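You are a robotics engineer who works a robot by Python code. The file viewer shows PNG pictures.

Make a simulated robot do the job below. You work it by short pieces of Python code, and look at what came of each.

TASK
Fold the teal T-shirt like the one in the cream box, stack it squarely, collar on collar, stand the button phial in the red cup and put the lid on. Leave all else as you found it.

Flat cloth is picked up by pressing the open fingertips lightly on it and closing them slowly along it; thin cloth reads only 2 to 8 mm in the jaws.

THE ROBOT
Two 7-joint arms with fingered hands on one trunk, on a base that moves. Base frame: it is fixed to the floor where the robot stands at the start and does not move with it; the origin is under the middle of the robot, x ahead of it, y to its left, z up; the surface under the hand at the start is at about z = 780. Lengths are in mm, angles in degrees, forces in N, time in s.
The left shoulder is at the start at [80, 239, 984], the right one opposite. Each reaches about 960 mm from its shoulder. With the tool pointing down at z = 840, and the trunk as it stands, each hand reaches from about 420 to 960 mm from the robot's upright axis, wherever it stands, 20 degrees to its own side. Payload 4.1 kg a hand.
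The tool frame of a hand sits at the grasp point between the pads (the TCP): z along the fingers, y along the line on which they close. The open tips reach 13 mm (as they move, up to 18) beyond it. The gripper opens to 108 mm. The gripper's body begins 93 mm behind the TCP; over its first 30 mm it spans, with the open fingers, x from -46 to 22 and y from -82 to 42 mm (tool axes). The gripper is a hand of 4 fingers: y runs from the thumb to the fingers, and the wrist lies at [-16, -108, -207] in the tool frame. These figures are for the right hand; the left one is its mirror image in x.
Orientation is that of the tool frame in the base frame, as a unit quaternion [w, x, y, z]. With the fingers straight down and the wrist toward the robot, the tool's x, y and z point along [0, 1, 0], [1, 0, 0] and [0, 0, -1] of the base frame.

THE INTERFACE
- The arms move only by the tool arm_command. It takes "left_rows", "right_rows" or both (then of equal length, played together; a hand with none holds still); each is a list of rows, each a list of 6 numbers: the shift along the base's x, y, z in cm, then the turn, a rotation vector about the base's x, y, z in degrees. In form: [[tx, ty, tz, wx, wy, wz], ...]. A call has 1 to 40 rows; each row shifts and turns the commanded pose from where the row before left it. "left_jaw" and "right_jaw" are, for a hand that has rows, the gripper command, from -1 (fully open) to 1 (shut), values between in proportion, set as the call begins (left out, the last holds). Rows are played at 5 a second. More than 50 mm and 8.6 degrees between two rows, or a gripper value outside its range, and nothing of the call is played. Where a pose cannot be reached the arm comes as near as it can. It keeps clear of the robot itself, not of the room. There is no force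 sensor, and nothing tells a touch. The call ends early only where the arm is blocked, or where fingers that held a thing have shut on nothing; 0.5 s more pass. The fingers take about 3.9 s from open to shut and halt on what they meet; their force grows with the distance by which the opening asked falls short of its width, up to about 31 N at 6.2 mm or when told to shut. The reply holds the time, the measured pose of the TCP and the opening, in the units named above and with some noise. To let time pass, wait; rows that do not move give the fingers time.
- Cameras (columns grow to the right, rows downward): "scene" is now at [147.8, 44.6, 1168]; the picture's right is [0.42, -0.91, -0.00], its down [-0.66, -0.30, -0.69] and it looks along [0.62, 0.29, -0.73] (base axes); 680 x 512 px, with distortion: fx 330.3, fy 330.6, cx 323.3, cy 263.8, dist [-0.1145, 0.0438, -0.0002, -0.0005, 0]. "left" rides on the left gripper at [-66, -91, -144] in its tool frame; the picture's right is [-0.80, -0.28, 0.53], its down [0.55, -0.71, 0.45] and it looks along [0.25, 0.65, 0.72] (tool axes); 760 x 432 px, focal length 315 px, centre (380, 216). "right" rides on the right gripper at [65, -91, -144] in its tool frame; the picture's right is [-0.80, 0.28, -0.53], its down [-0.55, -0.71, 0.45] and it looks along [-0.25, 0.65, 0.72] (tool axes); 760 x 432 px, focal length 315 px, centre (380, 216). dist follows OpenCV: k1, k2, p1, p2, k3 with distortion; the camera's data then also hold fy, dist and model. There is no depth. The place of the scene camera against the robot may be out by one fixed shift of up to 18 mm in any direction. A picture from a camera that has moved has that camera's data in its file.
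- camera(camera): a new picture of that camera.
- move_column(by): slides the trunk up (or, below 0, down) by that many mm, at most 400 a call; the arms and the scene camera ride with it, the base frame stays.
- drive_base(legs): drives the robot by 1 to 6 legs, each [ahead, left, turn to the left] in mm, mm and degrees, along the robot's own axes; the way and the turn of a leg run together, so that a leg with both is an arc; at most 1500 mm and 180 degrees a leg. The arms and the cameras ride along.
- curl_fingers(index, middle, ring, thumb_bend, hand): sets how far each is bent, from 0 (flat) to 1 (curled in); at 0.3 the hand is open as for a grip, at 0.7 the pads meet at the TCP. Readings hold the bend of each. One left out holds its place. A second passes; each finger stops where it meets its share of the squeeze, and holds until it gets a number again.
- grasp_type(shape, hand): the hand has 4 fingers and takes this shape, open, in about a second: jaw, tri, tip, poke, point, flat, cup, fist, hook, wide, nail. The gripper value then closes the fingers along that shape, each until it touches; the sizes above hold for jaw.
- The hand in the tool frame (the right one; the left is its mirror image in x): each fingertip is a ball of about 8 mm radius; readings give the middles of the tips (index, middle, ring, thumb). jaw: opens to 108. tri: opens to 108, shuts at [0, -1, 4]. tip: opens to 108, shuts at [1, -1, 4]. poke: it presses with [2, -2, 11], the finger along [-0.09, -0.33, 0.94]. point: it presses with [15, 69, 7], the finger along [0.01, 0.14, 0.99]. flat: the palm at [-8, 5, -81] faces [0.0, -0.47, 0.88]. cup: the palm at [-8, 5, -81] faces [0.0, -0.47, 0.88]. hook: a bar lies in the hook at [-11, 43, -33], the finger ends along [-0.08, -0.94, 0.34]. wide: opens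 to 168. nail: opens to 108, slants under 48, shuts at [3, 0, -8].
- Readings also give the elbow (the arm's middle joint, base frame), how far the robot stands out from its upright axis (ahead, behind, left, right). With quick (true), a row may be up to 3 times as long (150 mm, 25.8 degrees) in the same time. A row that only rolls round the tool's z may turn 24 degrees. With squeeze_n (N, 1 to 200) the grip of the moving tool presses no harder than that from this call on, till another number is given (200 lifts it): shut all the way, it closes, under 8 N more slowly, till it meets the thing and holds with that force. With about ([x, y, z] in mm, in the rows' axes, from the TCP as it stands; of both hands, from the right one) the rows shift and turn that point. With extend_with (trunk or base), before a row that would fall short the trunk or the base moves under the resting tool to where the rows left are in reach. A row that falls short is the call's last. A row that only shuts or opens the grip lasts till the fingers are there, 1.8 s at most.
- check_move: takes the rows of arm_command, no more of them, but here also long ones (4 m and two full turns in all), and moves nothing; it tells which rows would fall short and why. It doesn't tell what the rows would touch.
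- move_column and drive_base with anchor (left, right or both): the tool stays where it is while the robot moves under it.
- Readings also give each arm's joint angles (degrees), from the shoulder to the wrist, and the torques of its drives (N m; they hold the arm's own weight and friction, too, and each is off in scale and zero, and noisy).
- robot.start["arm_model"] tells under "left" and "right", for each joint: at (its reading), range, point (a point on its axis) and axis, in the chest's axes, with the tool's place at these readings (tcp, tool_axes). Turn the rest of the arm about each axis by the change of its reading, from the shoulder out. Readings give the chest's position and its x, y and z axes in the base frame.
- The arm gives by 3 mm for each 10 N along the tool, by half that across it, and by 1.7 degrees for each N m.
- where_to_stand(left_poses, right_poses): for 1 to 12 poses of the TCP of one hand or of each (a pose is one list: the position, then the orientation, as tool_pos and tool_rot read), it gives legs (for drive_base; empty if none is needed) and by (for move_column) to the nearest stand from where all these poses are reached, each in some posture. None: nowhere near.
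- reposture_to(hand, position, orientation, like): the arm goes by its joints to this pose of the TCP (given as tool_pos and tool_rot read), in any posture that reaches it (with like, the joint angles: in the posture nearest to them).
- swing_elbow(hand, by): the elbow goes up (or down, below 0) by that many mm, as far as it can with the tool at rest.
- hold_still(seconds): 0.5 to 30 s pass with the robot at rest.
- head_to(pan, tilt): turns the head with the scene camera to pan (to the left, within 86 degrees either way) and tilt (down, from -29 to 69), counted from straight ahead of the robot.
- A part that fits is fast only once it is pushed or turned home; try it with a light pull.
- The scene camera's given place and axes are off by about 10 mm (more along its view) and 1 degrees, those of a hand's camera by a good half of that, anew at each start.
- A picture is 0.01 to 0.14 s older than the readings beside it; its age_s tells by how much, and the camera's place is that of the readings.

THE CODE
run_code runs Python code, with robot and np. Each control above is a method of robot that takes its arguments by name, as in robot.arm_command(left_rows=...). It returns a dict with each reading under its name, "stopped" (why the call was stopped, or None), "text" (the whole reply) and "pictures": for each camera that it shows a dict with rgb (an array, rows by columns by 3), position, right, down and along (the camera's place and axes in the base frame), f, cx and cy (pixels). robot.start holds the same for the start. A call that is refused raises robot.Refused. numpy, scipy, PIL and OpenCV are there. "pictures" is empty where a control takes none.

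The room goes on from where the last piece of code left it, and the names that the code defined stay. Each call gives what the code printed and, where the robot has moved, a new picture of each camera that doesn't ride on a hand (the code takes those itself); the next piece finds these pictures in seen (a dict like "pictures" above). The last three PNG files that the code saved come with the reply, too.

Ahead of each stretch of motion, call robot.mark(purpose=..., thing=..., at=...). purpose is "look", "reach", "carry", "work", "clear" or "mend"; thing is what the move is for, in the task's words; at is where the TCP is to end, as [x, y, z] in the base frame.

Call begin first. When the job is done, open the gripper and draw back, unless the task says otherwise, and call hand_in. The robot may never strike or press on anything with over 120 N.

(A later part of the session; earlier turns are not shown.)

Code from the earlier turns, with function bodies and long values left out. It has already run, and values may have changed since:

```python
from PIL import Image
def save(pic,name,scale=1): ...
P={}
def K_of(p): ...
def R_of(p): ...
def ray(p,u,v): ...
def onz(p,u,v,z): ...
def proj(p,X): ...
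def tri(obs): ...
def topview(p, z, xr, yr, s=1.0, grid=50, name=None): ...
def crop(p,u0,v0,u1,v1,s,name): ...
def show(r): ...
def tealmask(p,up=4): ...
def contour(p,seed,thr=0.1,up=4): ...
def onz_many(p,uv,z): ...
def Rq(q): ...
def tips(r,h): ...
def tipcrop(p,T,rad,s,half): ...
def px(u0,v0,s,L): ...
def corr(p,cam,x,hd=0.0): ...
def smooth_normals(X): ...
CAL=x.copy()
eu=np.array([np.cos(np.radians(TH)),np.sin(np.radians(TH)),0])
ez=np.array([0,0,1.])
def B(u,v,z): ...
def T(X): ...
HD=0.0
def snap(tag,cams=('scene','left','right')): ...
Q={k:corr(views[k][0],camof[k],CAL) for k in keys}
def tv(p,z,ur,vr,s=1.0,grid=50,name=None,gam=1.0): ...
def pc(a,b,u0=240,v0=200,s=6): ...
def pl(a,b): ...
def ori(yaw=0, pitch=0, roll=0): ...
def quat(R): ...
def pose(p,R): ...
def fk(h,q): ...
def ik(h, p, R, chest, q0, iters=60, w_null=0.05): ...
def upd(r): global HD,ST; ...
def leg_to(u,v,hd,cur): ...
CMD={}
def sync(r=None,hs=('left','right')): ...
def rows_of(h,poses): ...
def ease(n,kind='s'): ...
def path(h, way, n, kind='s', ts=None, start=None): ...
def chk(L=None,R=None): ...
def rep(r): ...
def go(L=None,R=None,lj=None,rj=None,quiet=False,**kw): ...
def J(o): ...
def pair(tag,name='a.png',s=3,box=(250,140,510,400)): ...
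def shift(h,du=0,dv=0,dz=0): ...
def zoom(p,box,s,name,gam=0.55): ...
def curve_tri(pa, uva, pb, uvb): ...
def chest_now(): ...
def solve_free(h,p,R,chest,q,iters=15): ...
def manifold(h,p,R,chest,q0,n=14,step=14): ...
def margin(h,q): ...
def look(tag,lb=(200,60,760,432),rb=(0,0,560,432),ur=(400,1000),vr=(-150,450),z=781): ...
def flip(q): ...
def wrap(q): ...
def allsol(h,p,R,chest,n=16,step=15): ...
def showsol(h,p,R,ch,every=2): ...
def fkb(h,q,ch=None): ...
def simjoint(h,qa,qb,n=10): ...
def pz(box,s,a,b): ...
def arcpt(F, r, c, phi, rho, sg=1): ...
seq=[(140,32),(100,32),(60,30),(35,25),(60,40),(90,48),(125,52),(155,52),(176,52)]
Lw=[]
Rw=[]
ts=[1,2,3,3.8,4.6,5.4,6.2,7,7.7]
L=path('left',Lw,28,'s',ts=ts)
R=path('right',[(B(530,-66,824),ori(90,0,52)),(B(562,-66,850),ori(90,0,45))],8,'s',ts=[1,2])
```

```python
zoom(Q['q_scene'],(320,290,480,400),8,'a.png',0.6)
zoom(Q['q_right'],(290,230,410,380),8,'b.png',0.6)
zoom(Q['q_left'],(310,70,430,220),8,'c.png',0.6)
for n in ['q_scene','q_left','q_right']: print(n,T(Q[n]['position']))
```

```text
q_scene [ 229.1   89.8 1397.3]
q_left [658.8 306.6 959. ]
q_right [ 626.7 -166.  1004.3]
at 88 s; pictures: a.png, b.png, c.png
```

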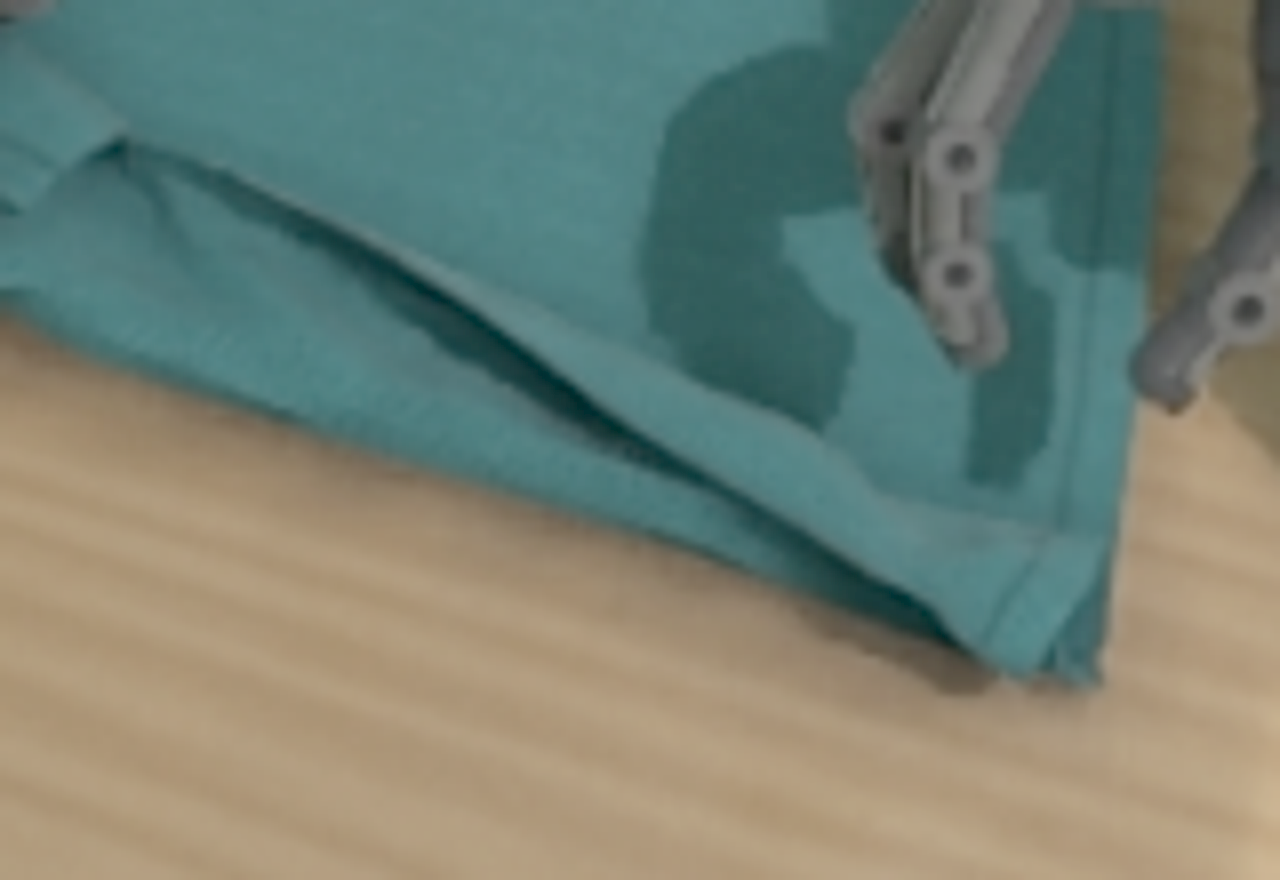

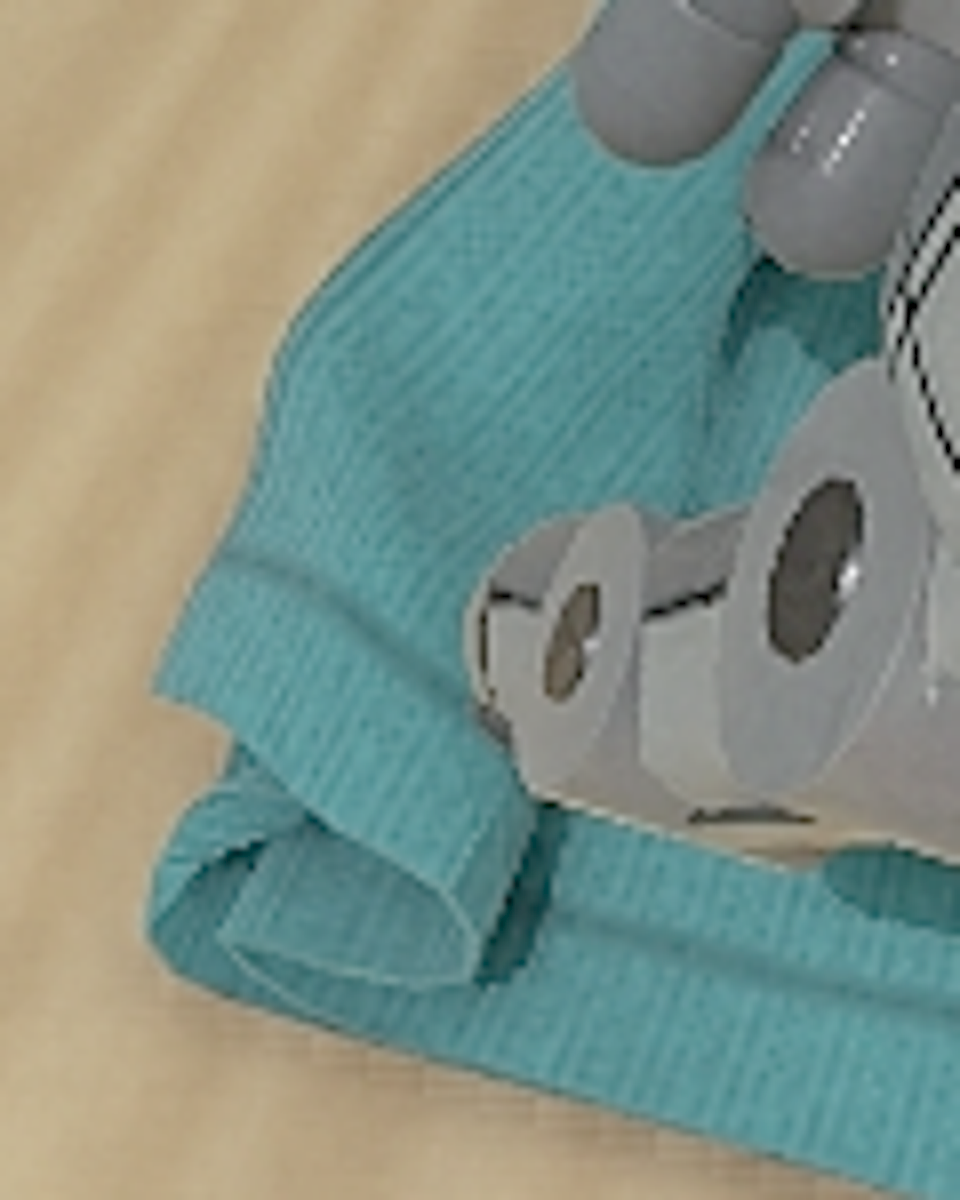

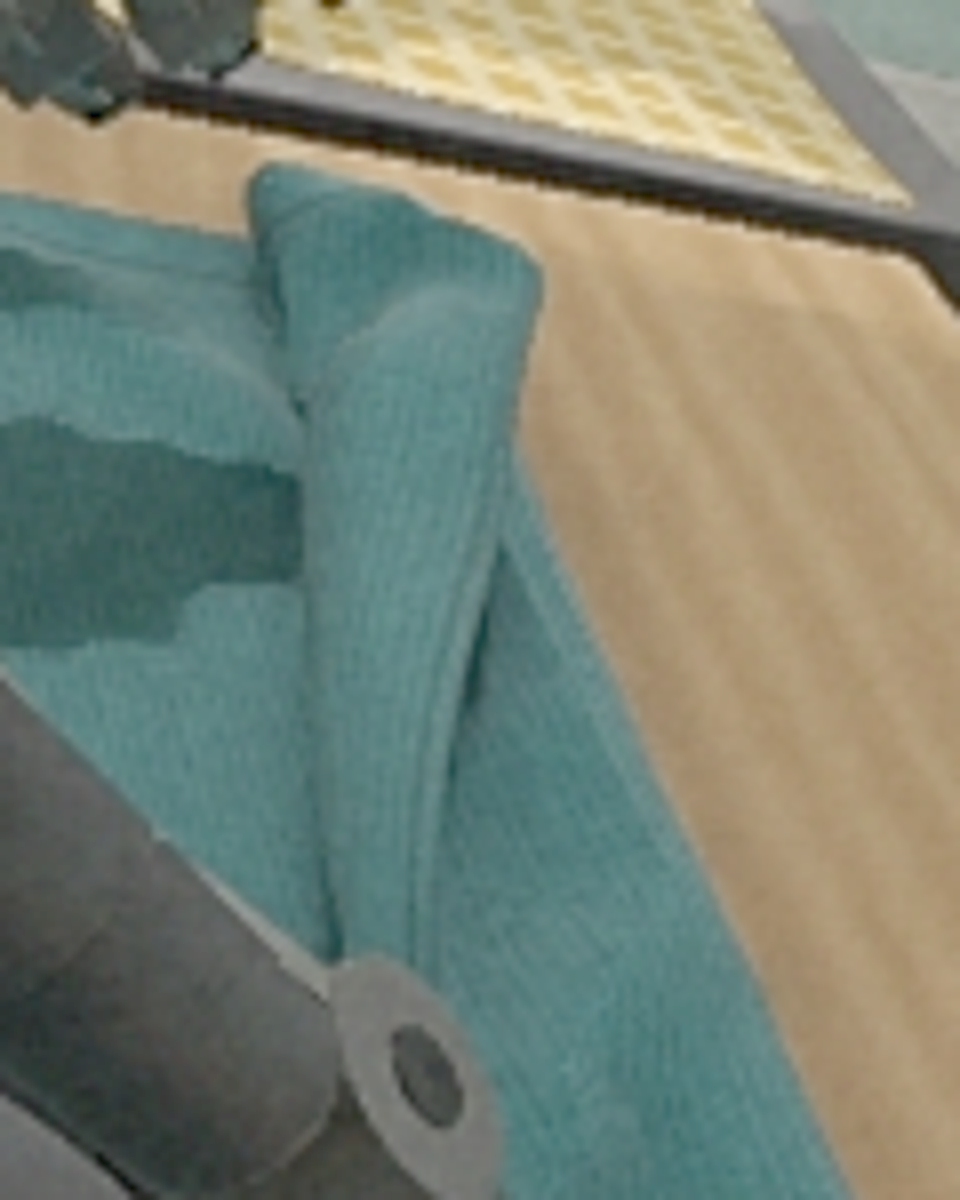

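```python
S_,R_c,L_c=Q['q_scene'],Q['q_right'],Q['q_left']
bs,br,bl=(320,290),(290,230),(310,70)
for n,o in dict(corner=[(S_,*pz(bs,8,1025,680)),(R_c,*pz(br,8,155,690))],seam=[(S_,*pz(bs,8,980,652)),(R_c,*pz(br,8,220,555))],apex=[(S_,*pz(bs,8,1105,540)),(R_c,*pz(br,8,478,950)),(L_c,*pz(bl,8,258,172))],fold=[(S_,*pz(bs,8,1098,685)),(R_c,*pz(br,8,145,915))]).items():
    X,res=tri(o); print(n,T(X),res)
edge=[pz(bs,8,*a) for a in [(125,145),(250,185),(400,260),(520,345),(620,425),(740,495),(860,570),(930,605),(980,652),(1025,680)]]
print('left'); curve_tri(L_c,[pz(bl,8,*a) for a in [(540,280),(520,400),(497,540),(455,740),(437,880),(435,960)]],S_,edge)
print('right'); curve_tri(R_c,[pz(br,8,*a) for a in [(255,480),(275,350),(380,220),(560,70)]],S_,edge)
```

```text
corner [499.9 -78.1 795.6] [0.1 0.1]
seam [502.3 -65.6 799.4] [0.5 0.5]
apex [539.3 -94.3 797.8] [1.1 2.2 2.4]
fold [506.  -96.8 790.5] [0.1 0.1]
left
[506.4 -42.  811.3] 0.0
[518.7  -8.2 807.8] 0.1
[531.1  26.5 804.5] 0.1
[553.5  81.5 809.2] 0.0
[561.2 104.2 806.6] 0.2
[564.6 117.3 806.1] 0.0
right
[504.7 -58.3 802.8] 0.1
[505.2 -48.3 810.7] 0.1
[509.6 -31.2 810.2] 0.0
[520.2  -5.9 806.3] 0.3
at 88 s; pictures: none, as the robot has not moved
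```

```python
Ra=ori(-15,45)
yv=Ra[:,1]; zv=Ra[:,2]; fw=np.cross(Ra[:,0],ez); fw*=np.sign(fw@eu); fw/=np.linalg.norm(fw)
thumb=B(512,-52,802.5)
tcp_in=thumb+20*yv-3*zv
print(T(tcp_in))
R=path('right',[(B(535,-62,868),ori(50,15,25)),(B(500,-50,850),ori(5,38,4)),(tcp_in-26*fw,Ra)],20,'s',ts=[1,2,2.7])
R2=path('right',[(tcp_in,Ra),(B(527,-53,826),ori(-10,20)),(B(546,-55,830),ori(-5,-10)),(B(562,-56,808),ori(-3,-35))],18,'lin',start=R[-1],ts=[0.5,1.5,2.5,3.5])
c=chk(None,R+R2)
```

```text
[523.6 -55.1 818.8]
right_rows 38 max step 1.34 11.6
every row is in reach
right fingertips at the last pose, as now bent (base frame): [[580.0, 30.0, 791.0], [582.0, 12.0, 791.0], [585.0, -5.0, 795.0], [543.0, 18.0, 819.0]]
at 88 s; pictures: scene
```

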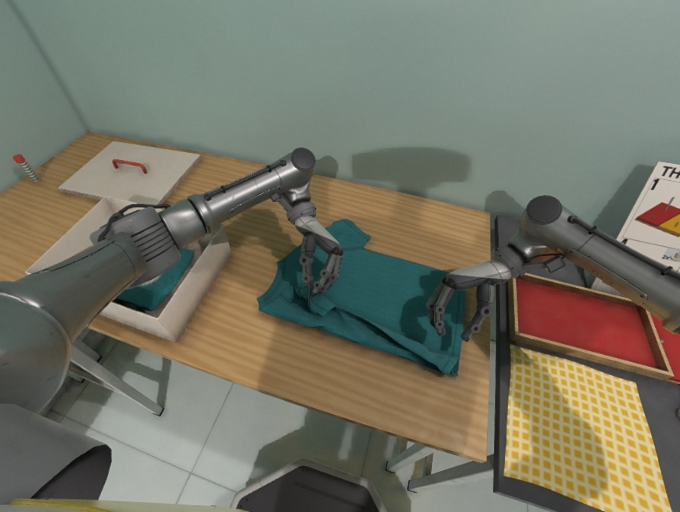

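```python
def ok_steps(h,poses,lim=(4.6,8.2)):
    v=np.array(rows_of(h,poses)); return np.linalg.norm(v[:,:3],axis=1).max()<=lim[0] and np.linalg.norm(v[:,3:],axis=1).max()<=lim[1]
def apath(h,way,n0,kind='s',ts=None):
    for n in range(n0,120):
        p=path(h,way,n,kind,ts)
        if ok_steps(h,p): return p
robot.mark(purpose="mend",thing="teal T-shirt: turn the near hem corner flat",at=B(562,-56,808).tolist())
R=apath('right',[(B(535,-62,868),ori(50,15,25)),(B(500,-50,850),ori(5,38,4)),(tcp_in-26*fw,Ra)],18,'s',ts=[1,2,2.5])
print(len(R))
r=go(None,R,None,J(24))
snap('r'); zoom(Q['r_right'],(200,100,500,400),4,'a.png',0.6); zoom(Q['r_left'],(310,60,470,220),6,'b.png',0.6)
print(T(tips(r,'right')))
```

```text
27
t 94.4 stopped None
left uvz [587.7 221.6 825.6] err [-0.   1.6  0.3] rerr [-0.2 -0.1  0. ] open 0.0 elbow [ 448.  452. 1025.] q [46, 32, -42, 68, 112, -102, -34]
    tips [[-9.7, 7.3, 4.3], [9.8, 5.7, 4.7], [27.1, 0.3, -0.1], [-1.3, -6.8, 5.6]] z [830.6 815.  804.3 823.1]
right uvz [498.5 -48.9 818.5] err [-0.  -0.6 -0.3] rerr [ 0.  -0.2  0.2] open 23.8 elbow [ -28. -139.  888.] q [-31, 0, -34, 110, -99, -38, 90]
    tips [[9.2, 18.6, 4.4], [-9.7, 20.2, 4.1], [-26.4, 19.6, 0.0], [-0.7, -20.2, 3.3]] z [828.6 829.9 832.4 801.8]
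[[516.5 -44.2 828.6]
 [512.6 -62.7 829.9]
 [505.1 -78.  832.4]
 [486.8 -46.6 801.8]]
at 94 s; pictures: scene, a.png, b.png
```

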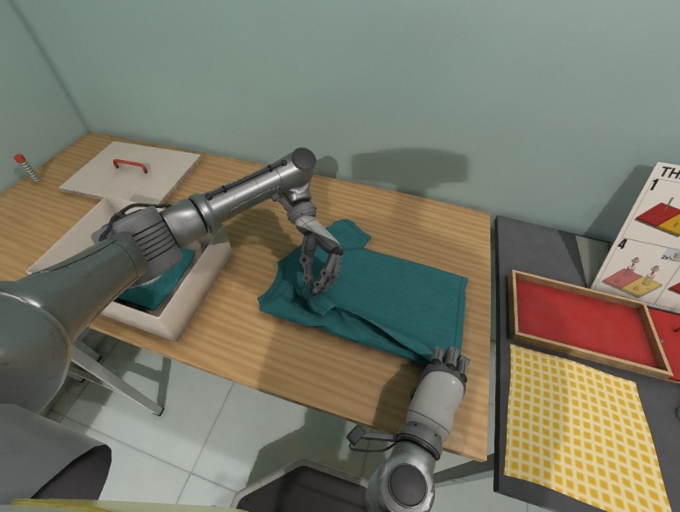

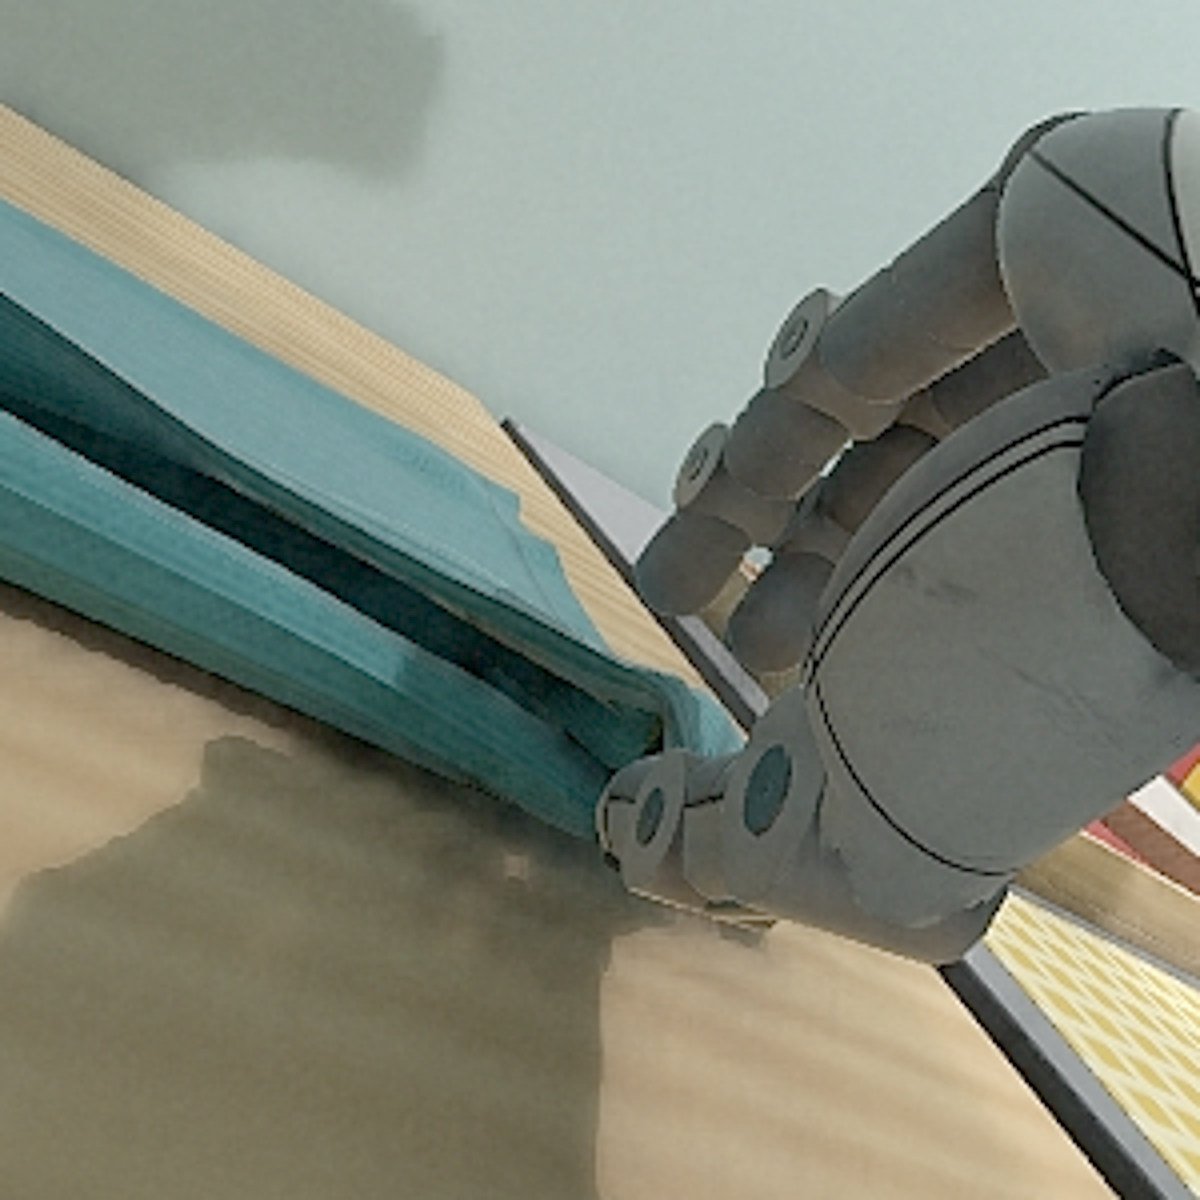

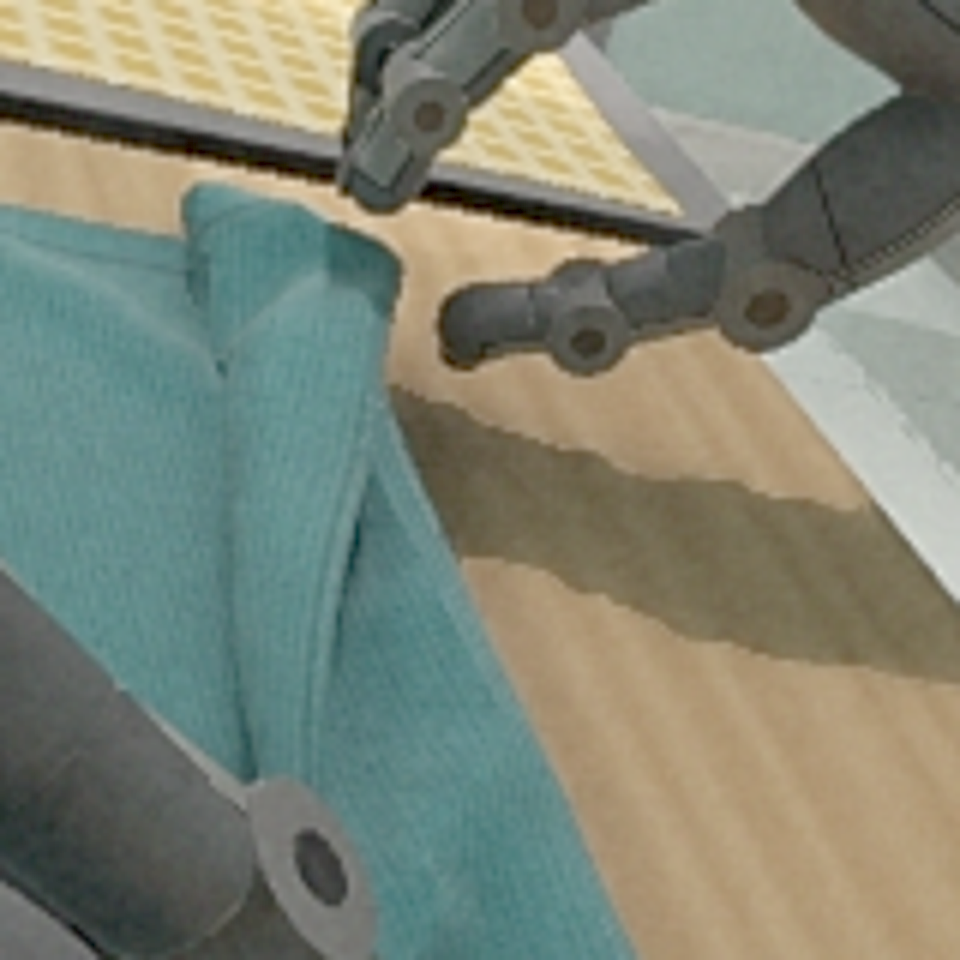

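```python
def onu(p,a,b,u):
    o,w=ray(p,a,b); o=T(o);w=T(w); return o+w*(u-o[0])/w[0]
print(onu(Q['r_right'],*pz((200,100),4,665,690),505),onu(Q['r_right'],*pz((200,100),4,560,640),508),onu(Q['r_right'],*pz((200,100),4,570,735),510))
thumb=B(514,-45,802.5); tcp_in=thumb+20*yv-3*zv
R=path('right',[(CMD['right'][0]+B(10,2,0),Ra),(tcp_in,Ra)],6,'s')
r=go(None,R,quiet=True)
snap('s0',('left','right'))
R=path('right',[(tcp_in-11*yv,Ra)],4,'lin'); R+=[R[-1]]*2
r=go(None,R,None,1)
snap('s',('left','right'))
def multi(items,name,gam=0.6):
    ims=[]
    for k,box,s in items:
        im=Image.fromarray(np.asarray(P[k]['rgb']).astype(np.uint8)).crop(box); im=im.resize((int(im.width*s),int(im.height*s)),Image.BICUBIC); ims.append((255*(np.array(im)/255.)**gam).astype(np.uint8))
    H=max(i.shape[0] for i in ims); Image.fromarray(np.hstack([np.pad(i,((0,H-i.shape[0]),(0,0),(0,0))) for i in ims])).save(name)
multi([('s0_left',(320,60,440,200),6),('s_left',(320,60,440,200),6)],'a.png')
multi([('s0_right',(250,180,430,360),4),('s_right',(250,180,430,360),4)],'b.png')
```

```text
[505.  -47.4 813.3] [508.  -28.7 811.9] [510.  -40.8 798.5]
t 98.0 stopped None
left uvz [587.8 221.5 825.6] err [0.1 1.5 0.3] rerr [-0.2 -0.1  0. ] open 0.0 elbow [ 447.  452. 1025.] q [46, 32, -42, 68, 112, -102, -34]
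    tips [[-9.7, 7.3, 4.3], [9.8, 5.7, 4.7], [27.1, 0.3, -0.1], [-1.3, -6.8, 5.6]] z [830.6 815.  804.3 823.1]
right uvz [518.4 -46.9 811. ] err [ 0.3 -0.9  0. ] rerr [-0.  -0.1  0.1] open 0.0 elbow [  41. -218.  865.] q [-19, 11, -45, 108, -87, -55, 88]
    tips [[9.4, 2.3, 3.7], [-10.1, 1.3, 4.5], [-26.9, 0.0, 0.2], [0.5, -5.9, 4.9]] z [810.  808.7 810.9 803.4]
at 98 s; pictures: scene, a.png, b.png
```

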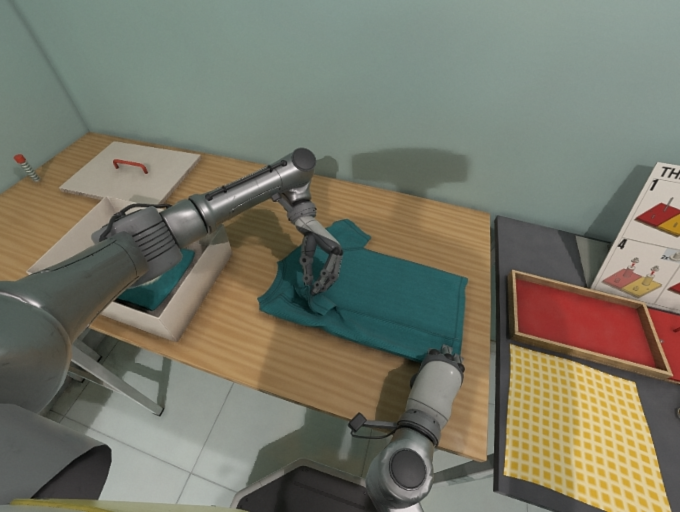

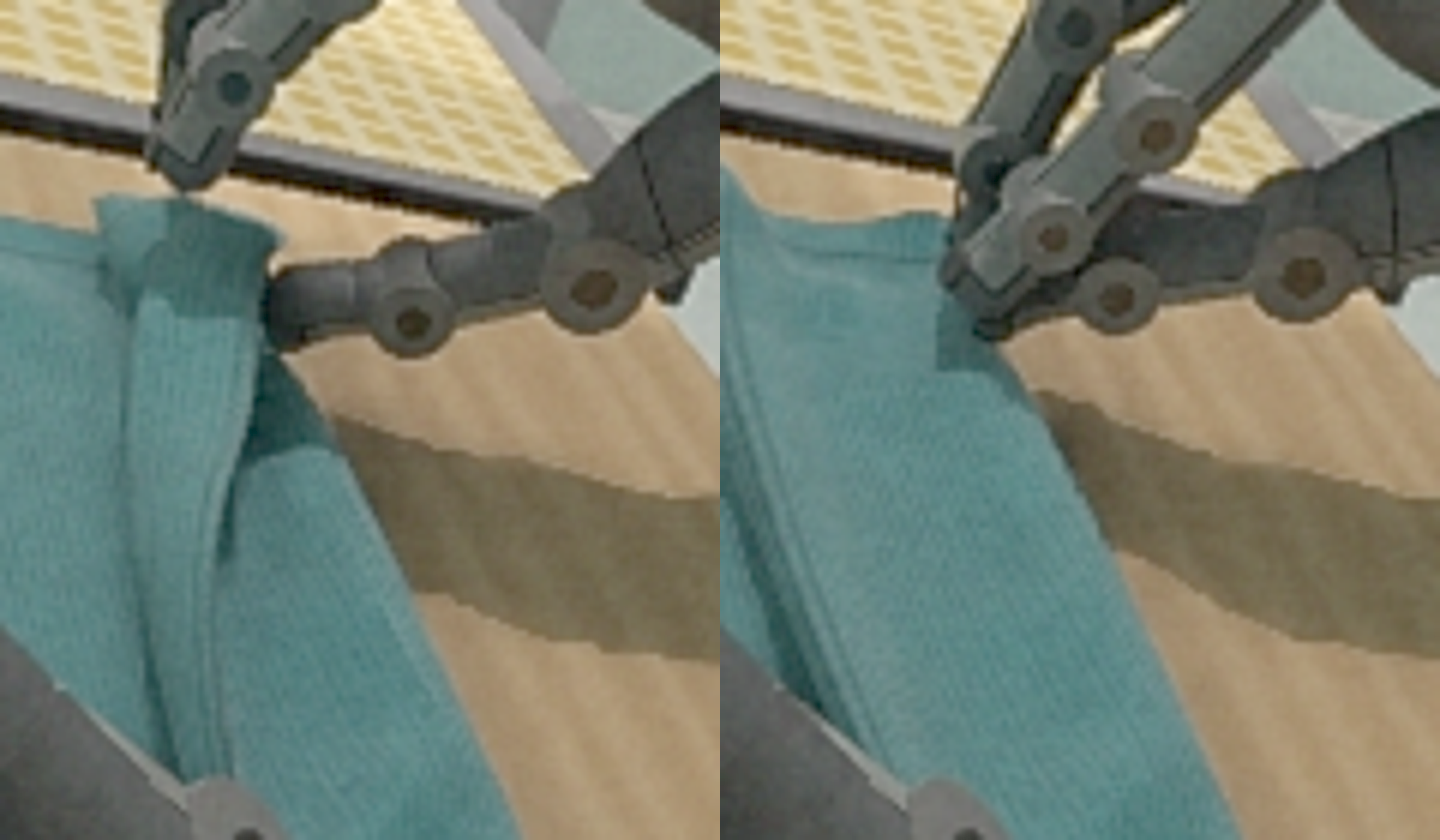

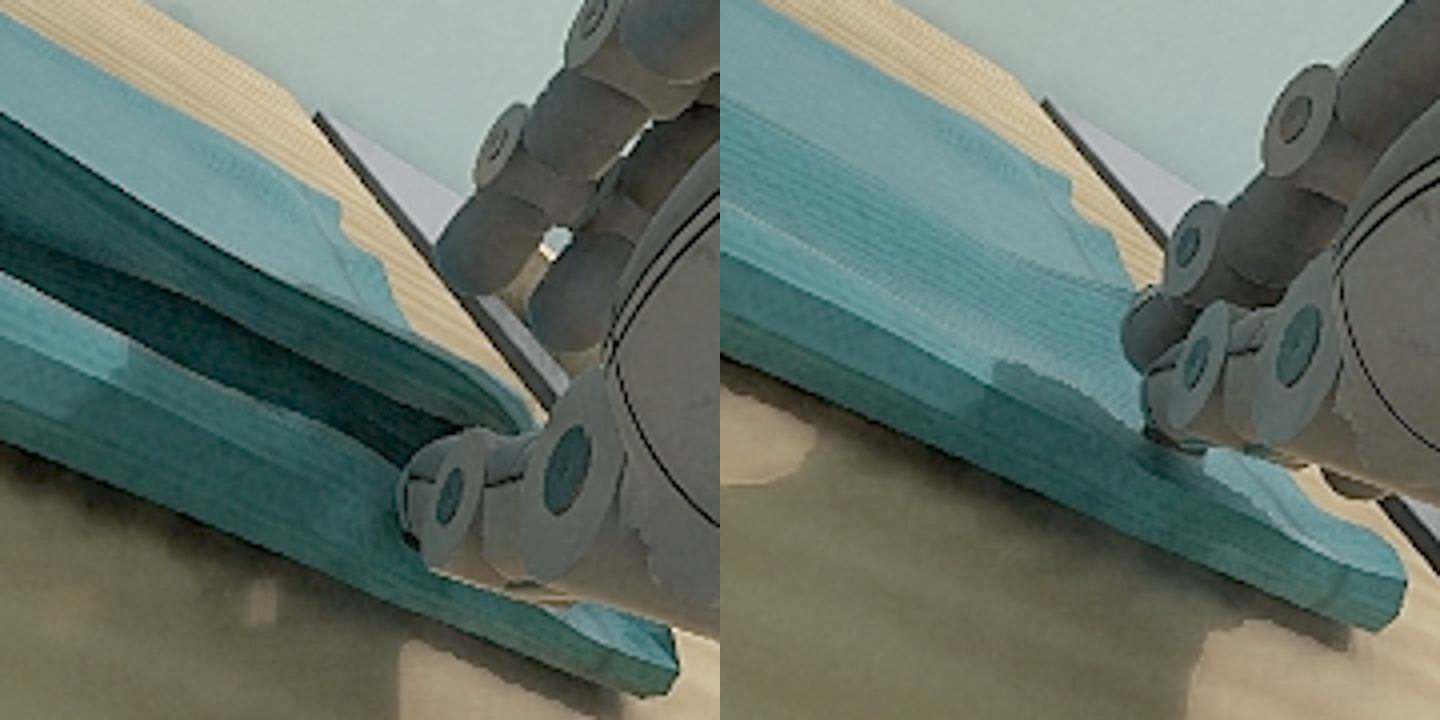

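```python
tv(robot and corr(robot.camera(camera='scene')['pictures']['scene'],'scene',CAL,HD),783,(450,900),(-150,400),2.4,name='c.png',gam=0.7)
Rb=ori(30,30)
R=apath('right',[(B(505,-30,835),ori(-8,42)),(B(505,190,838),ori(25,32)),(B(530,238,815),Rb),(B(541,243,796),Rb)],16,'s',ts=[0.6,2.6,3.4,4])
c=chk(None,R)
```

```text
right_rows 17 max step 4.44 5.66
every row is in reach
right fingertips at the last pose, as now bent (base frame): [[503.0, 326.0, 794.0], [514.0, 309.0, 793.0], [522.0, 295.0, 798.0], [499.0, 312.0, 790.0]]
at 99 s; pictures: scene, c.png
```

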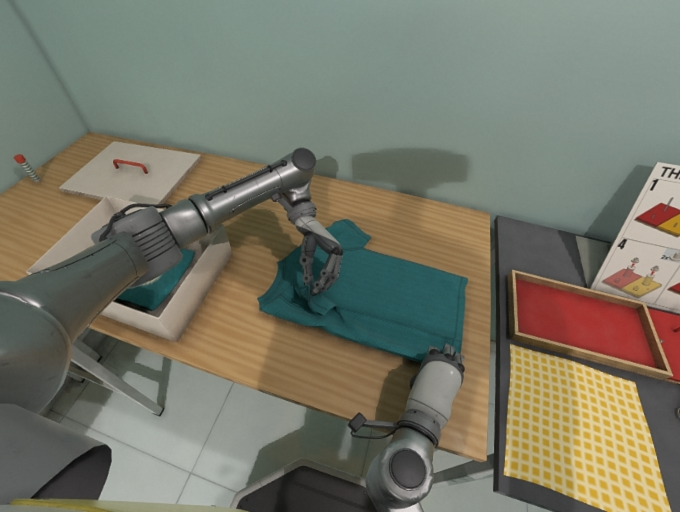

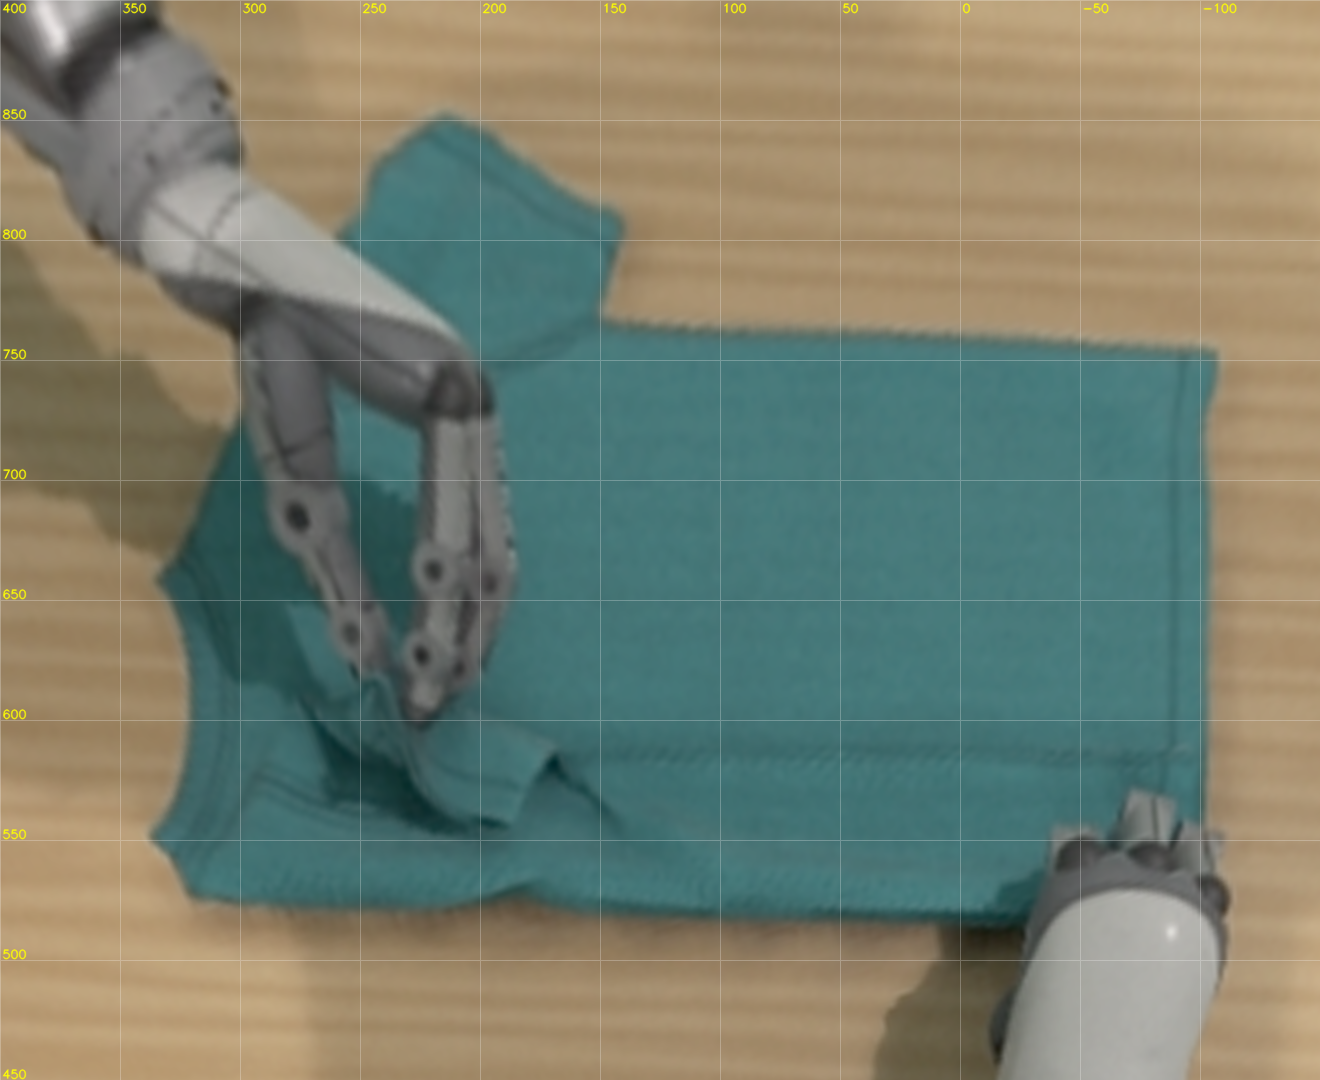

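```python
robot.mark(purpose="work",thing="teal T-shirt: pin the near flap and pull the sleeve straight",at=B(539,253,797).tolist())
R=apath('right',[(B(505,-30,835),ori(-8,42)),(B(503,200,838),ori(25,32)),(B(528,248,815),Rb),(B(539,253,796),Rb)],19,'s',ts=[0.6,2.6,3.4,4.2])
r=go(None,R)
L=path('left',[(B(632,222,824),ori(-90,0,-52))],6,'s')
r=go(L,None)
snap('t'); zoom(Q['t_right'],(200,100,560,400),3.5,'a.png',0.6); zoom(Q['t_left'],(250,100,610,432),3.2,'b.png',0.6)
tv(Q['t_scene'],783,(450,900),(-150,400),2.4,name='c.png',gam=0.7)
```

```text
t 103.0 stopped None
left uvz [587.8 221.9 825.5] err [0.1 1.9 0.2] rerr [-0.2 -0.1  0. ] open 0.0 elbow [ 447.  453. 1025.] q [45, 32, -42, 69, 112, -102, -34]
    tips [[-9.7, 7.3, 4.3], [9.8, 5.7, 4.7], [27.1, 0.3, -0.1], [-1.3, -6.8, 5.6]] z [830.5 814.9 804.2 823. ]
right uvz [538.6 252.3 796.4] err [-0.4 -0.7  0.4] rerr [ 0.1  0.  -0. ] open 0.0 elbow [ 192. -132.  852.] q [5, -1, -63, 97, -42, -47, 50]
    tips [[10.5, 7.0, 5.9], [-11.4, -10.7, -1.9], [-26.9, 0.0, 0.2], [2.9, 3.4, 1.2]] z [794.8 792.7 796.2 797.1]
t 105.5 stopped None
left uvz [632.5 222.9 824.7] err [0.5 0.9 0.7] rerr [-0.2 -0.1  0. ] open 0.0 elbow [ 483.  404. 1048.] q [53, 26, -42, 50, 109, -106, -42]
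    tips [[-9.7, 7.3, 4.3], [9.8, 5.7, 4.7], [27.1, 0.3, -0.1], [-1.3, -6.8, 5.6]] z [829.7 814.1 803.4 822.2]
right uvz [538.7 252.5 795.9] err [-0.3 -0.5 -0.1] rerr [ 0.1  0.  -0. ] open 0.0 elbow [ 192. -132.  852.] q [5, -1, -63, 96, -42, -47, 50]
    tips [[10.5, 7.0, 5.9], [-11.4, -10.7, -1.9], [-26.9, 0.0, 0.2], [2.9, 3.4, 1.2]] z [794.3 792.2 795.7 796.6]
at 106 s; pictures: scene, a.png, b.png, c.png
```

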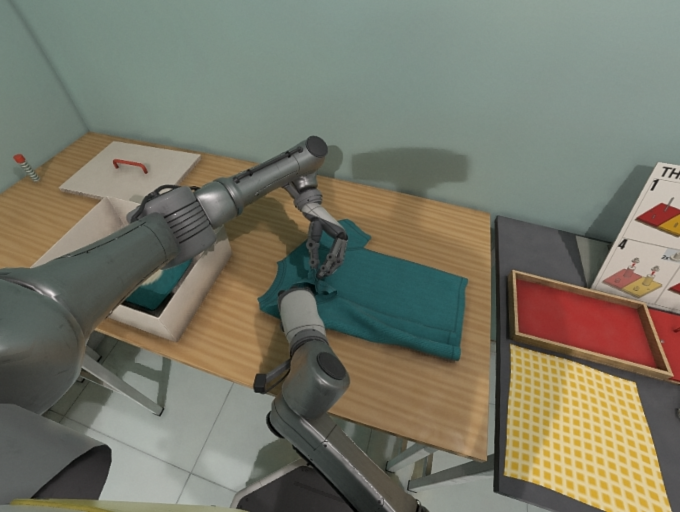

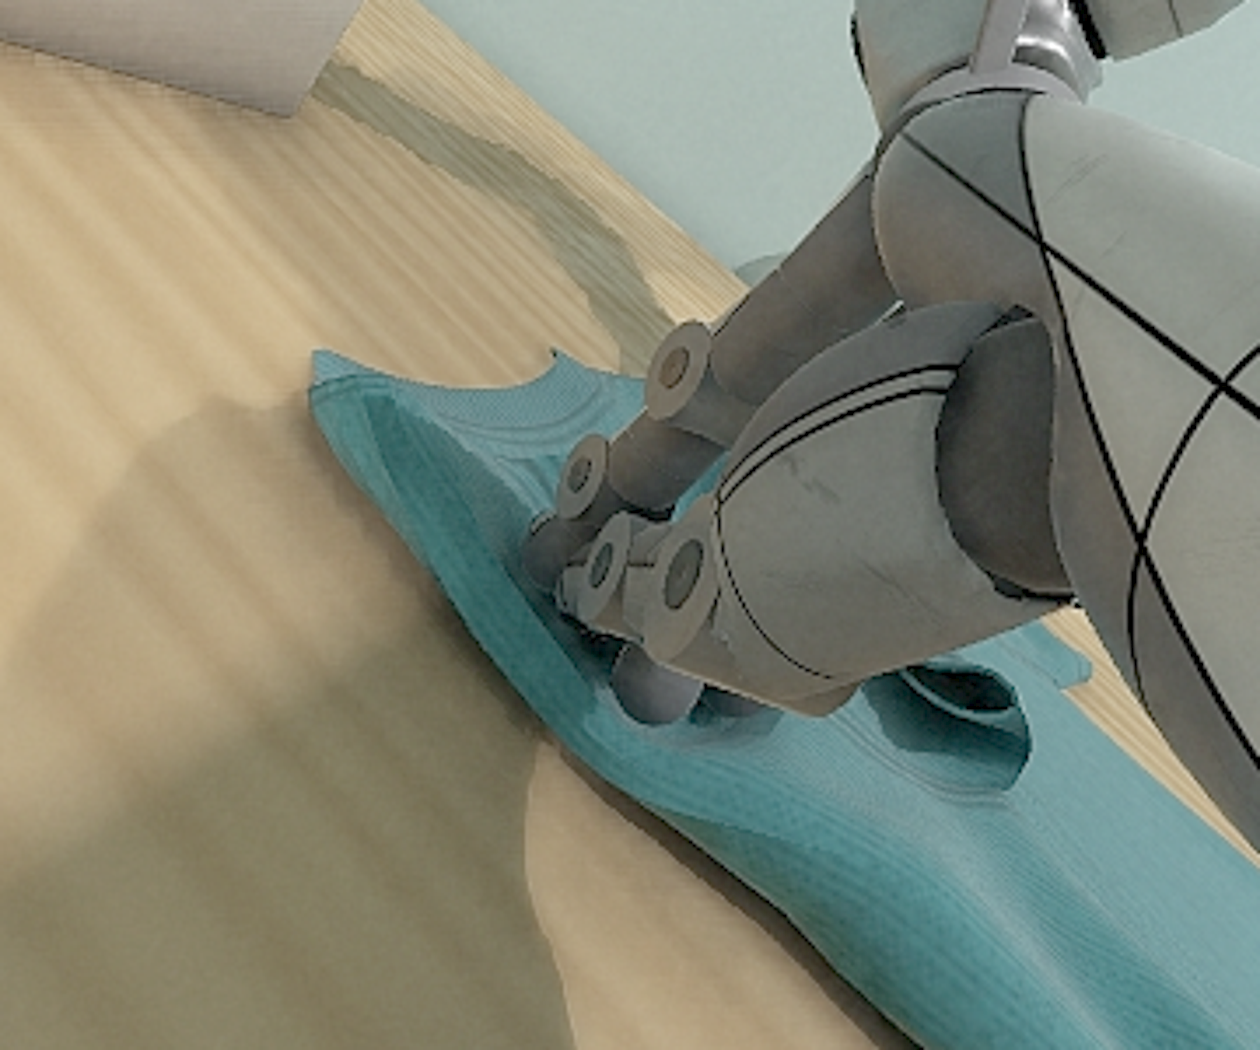

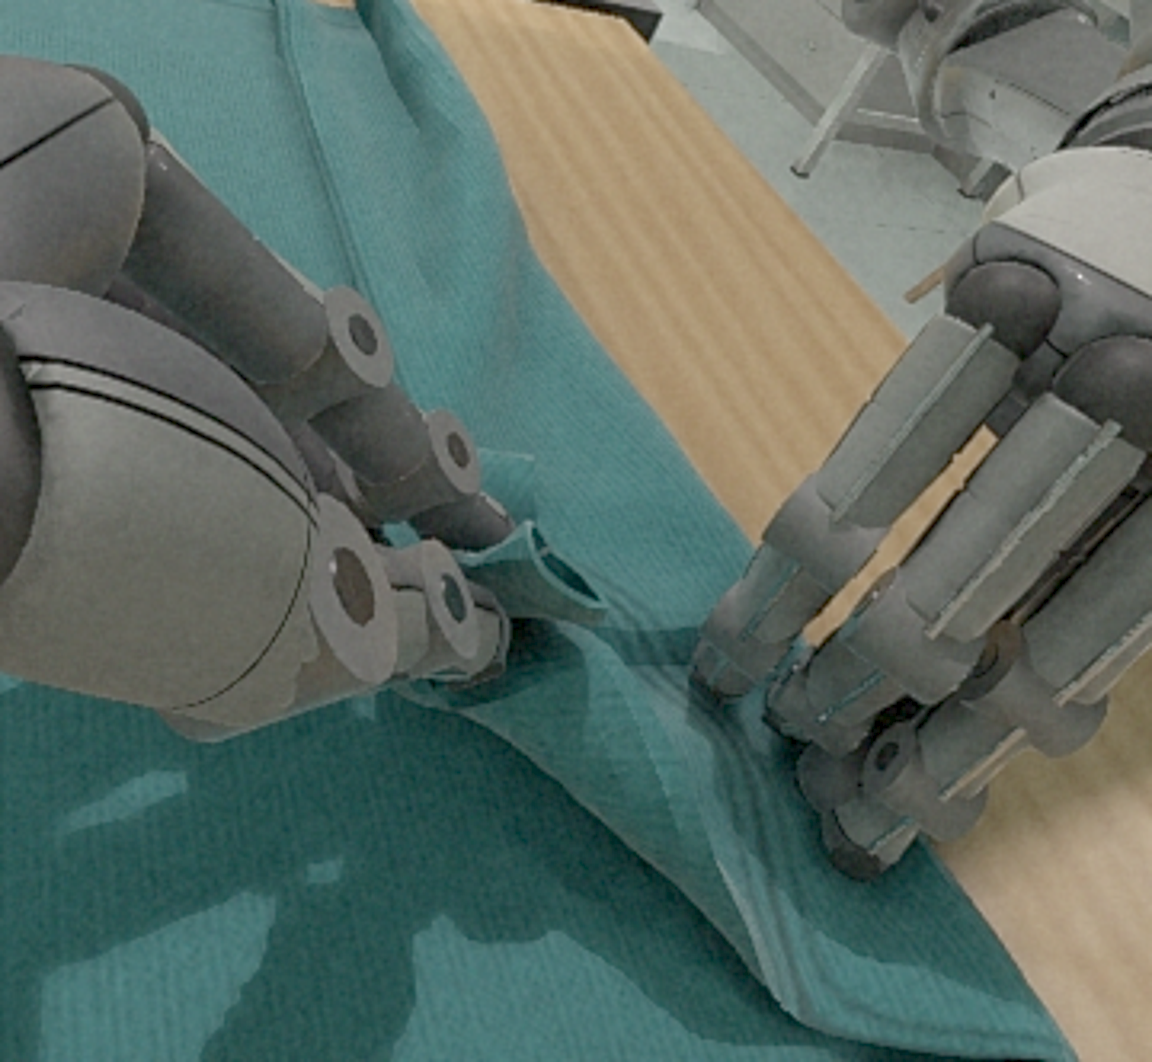

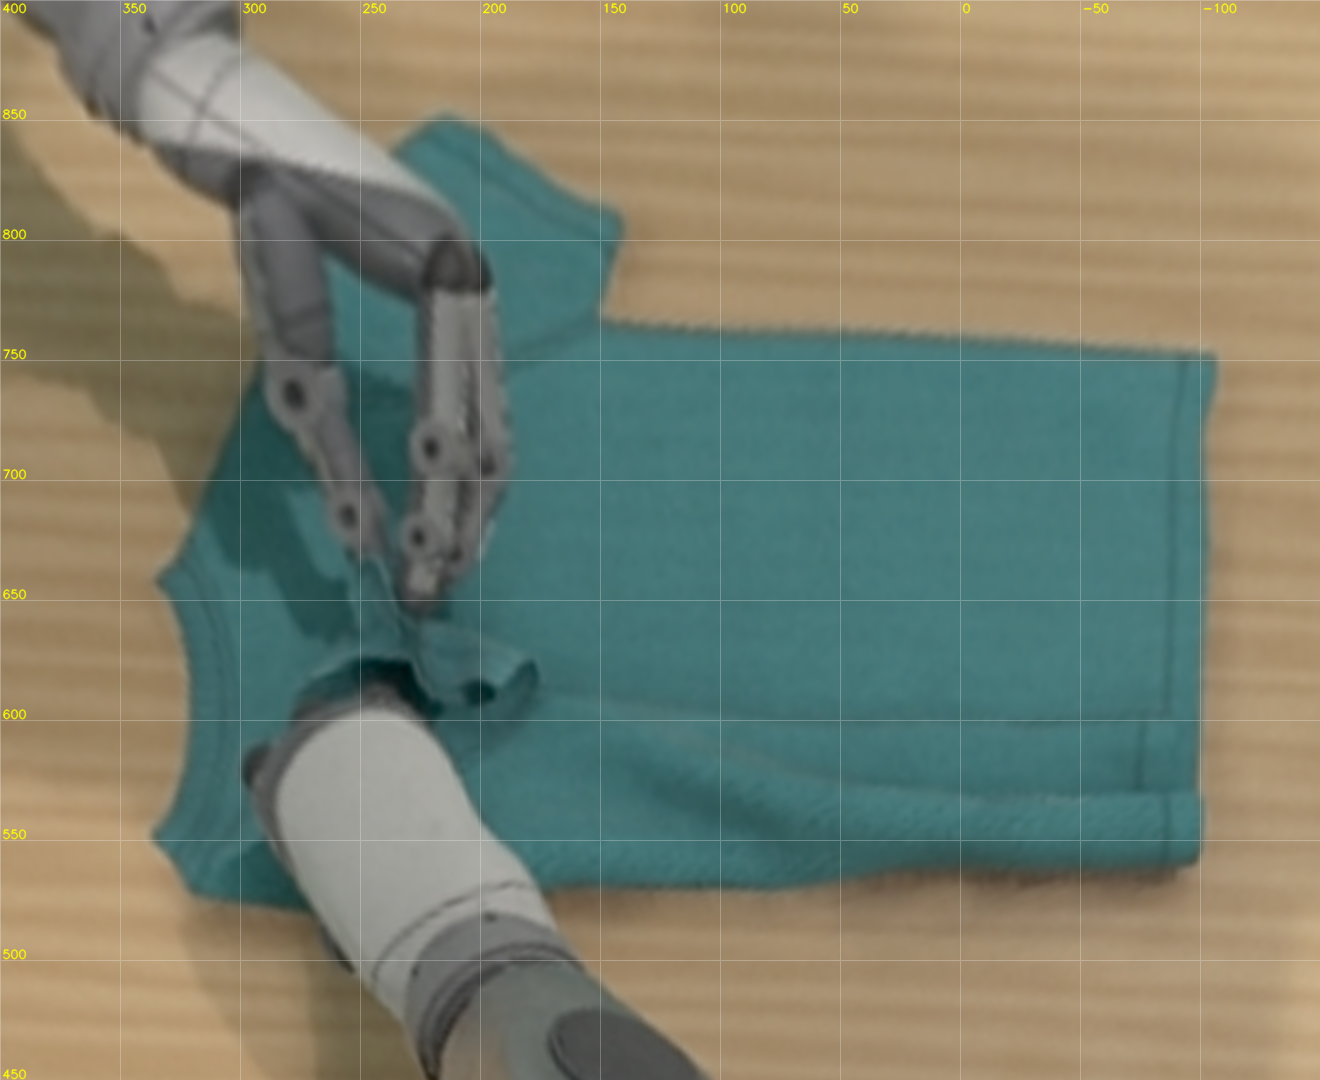

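```python
r=go([shift('left',du=3)],[shift('right',dz=-3.5)],quiet=True)
L=path('left',[(B(650,221,823),ori(-90,0,-50))],4,'s')
r=go(L,None)
snap('t'); zoom(Q['t_left'],(250,100,610,432),3.2,'a.png',0.6)
L=path('left',[(B(660,221,824),ori(-90,0,-49)),(B(690,221,850),ori(-90,0,-35))],8,'s',ts=[1,2])
r=go(L,None,J(30),None)
snap('u'); zoom(Q['u_left'],(250,20,610,432),3,'b.png',0.6)
tv(Q['u_scene'],783,(450,900),(-150,400),2.4,name='c.png',gam=0.7)
```

```text
t 107.8 stopped None
left uvz [649.6 221.7 822.7] err [-0.4  0.7 -0.3] rerr [-0.1  0.2  0.3] open 0.0 elbow [ 496.  381. 1060.] q [56, 23, -42, 42, 107, -107, -47]
    tips [[-9.7, 7.3, 4.3], [9.8, 5.7, 4.7], [27.1, 0.3, -0.1], [-1.3, -6.8, 5.6]] z [827.4 812.2 801.9 820.1]
right uvz [539.  252.4 794.8] err [ 0.  -0.6  2.3] rerr [ 0.1 -0.1 -0.1] open 0.0 elbow [ 192. -132.  852.] q [5, -1, -63, 96, -43, -47, 50]
    tips [[11.5, 5.6, 5.4], [-11.4, -10.7, -1.9], [-26.9, 0.0, 0.2], [2.9, 3.4, 1.2]] z [792.9 791.1 794.6 795.5]
t 110.0 stopped None
left uvz [690.  221.8 851. ] err [-0.   0.8  1. ] rerr [ 0.1  0.1 -0. ] open 31.2 elbow [ 493.  419. 1076.] q [56, 29, -42, 57, 105, -98, -47]
    tips [[-8.1, 23.0, 3.9], [10.3, 22.7, 3.9], [27.9, 23.0, -0.1], [1.6, -22.6, 3.0]] z [852.4 841.9 835.  847.7]
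right uvz [538.8 252.8 794.8] err [-0.2 -0.2  2.3] rerr [ 0.1 -0.1 -0.1] open 0.0 elbow [ 192. -132.  852.] q [5, -1, -63, 96, -43, -47, 50]
    tips [[11.5, 5.6, 5.4], [-11.4, -10.7, -1.9], [-26.9, 0.0, 0.2], [2.9, 3.4, 1.2]] z [792.9 791.1 794.6 795.5]
at 110 s; pictures: scene, a.png, b.png, c.png
```

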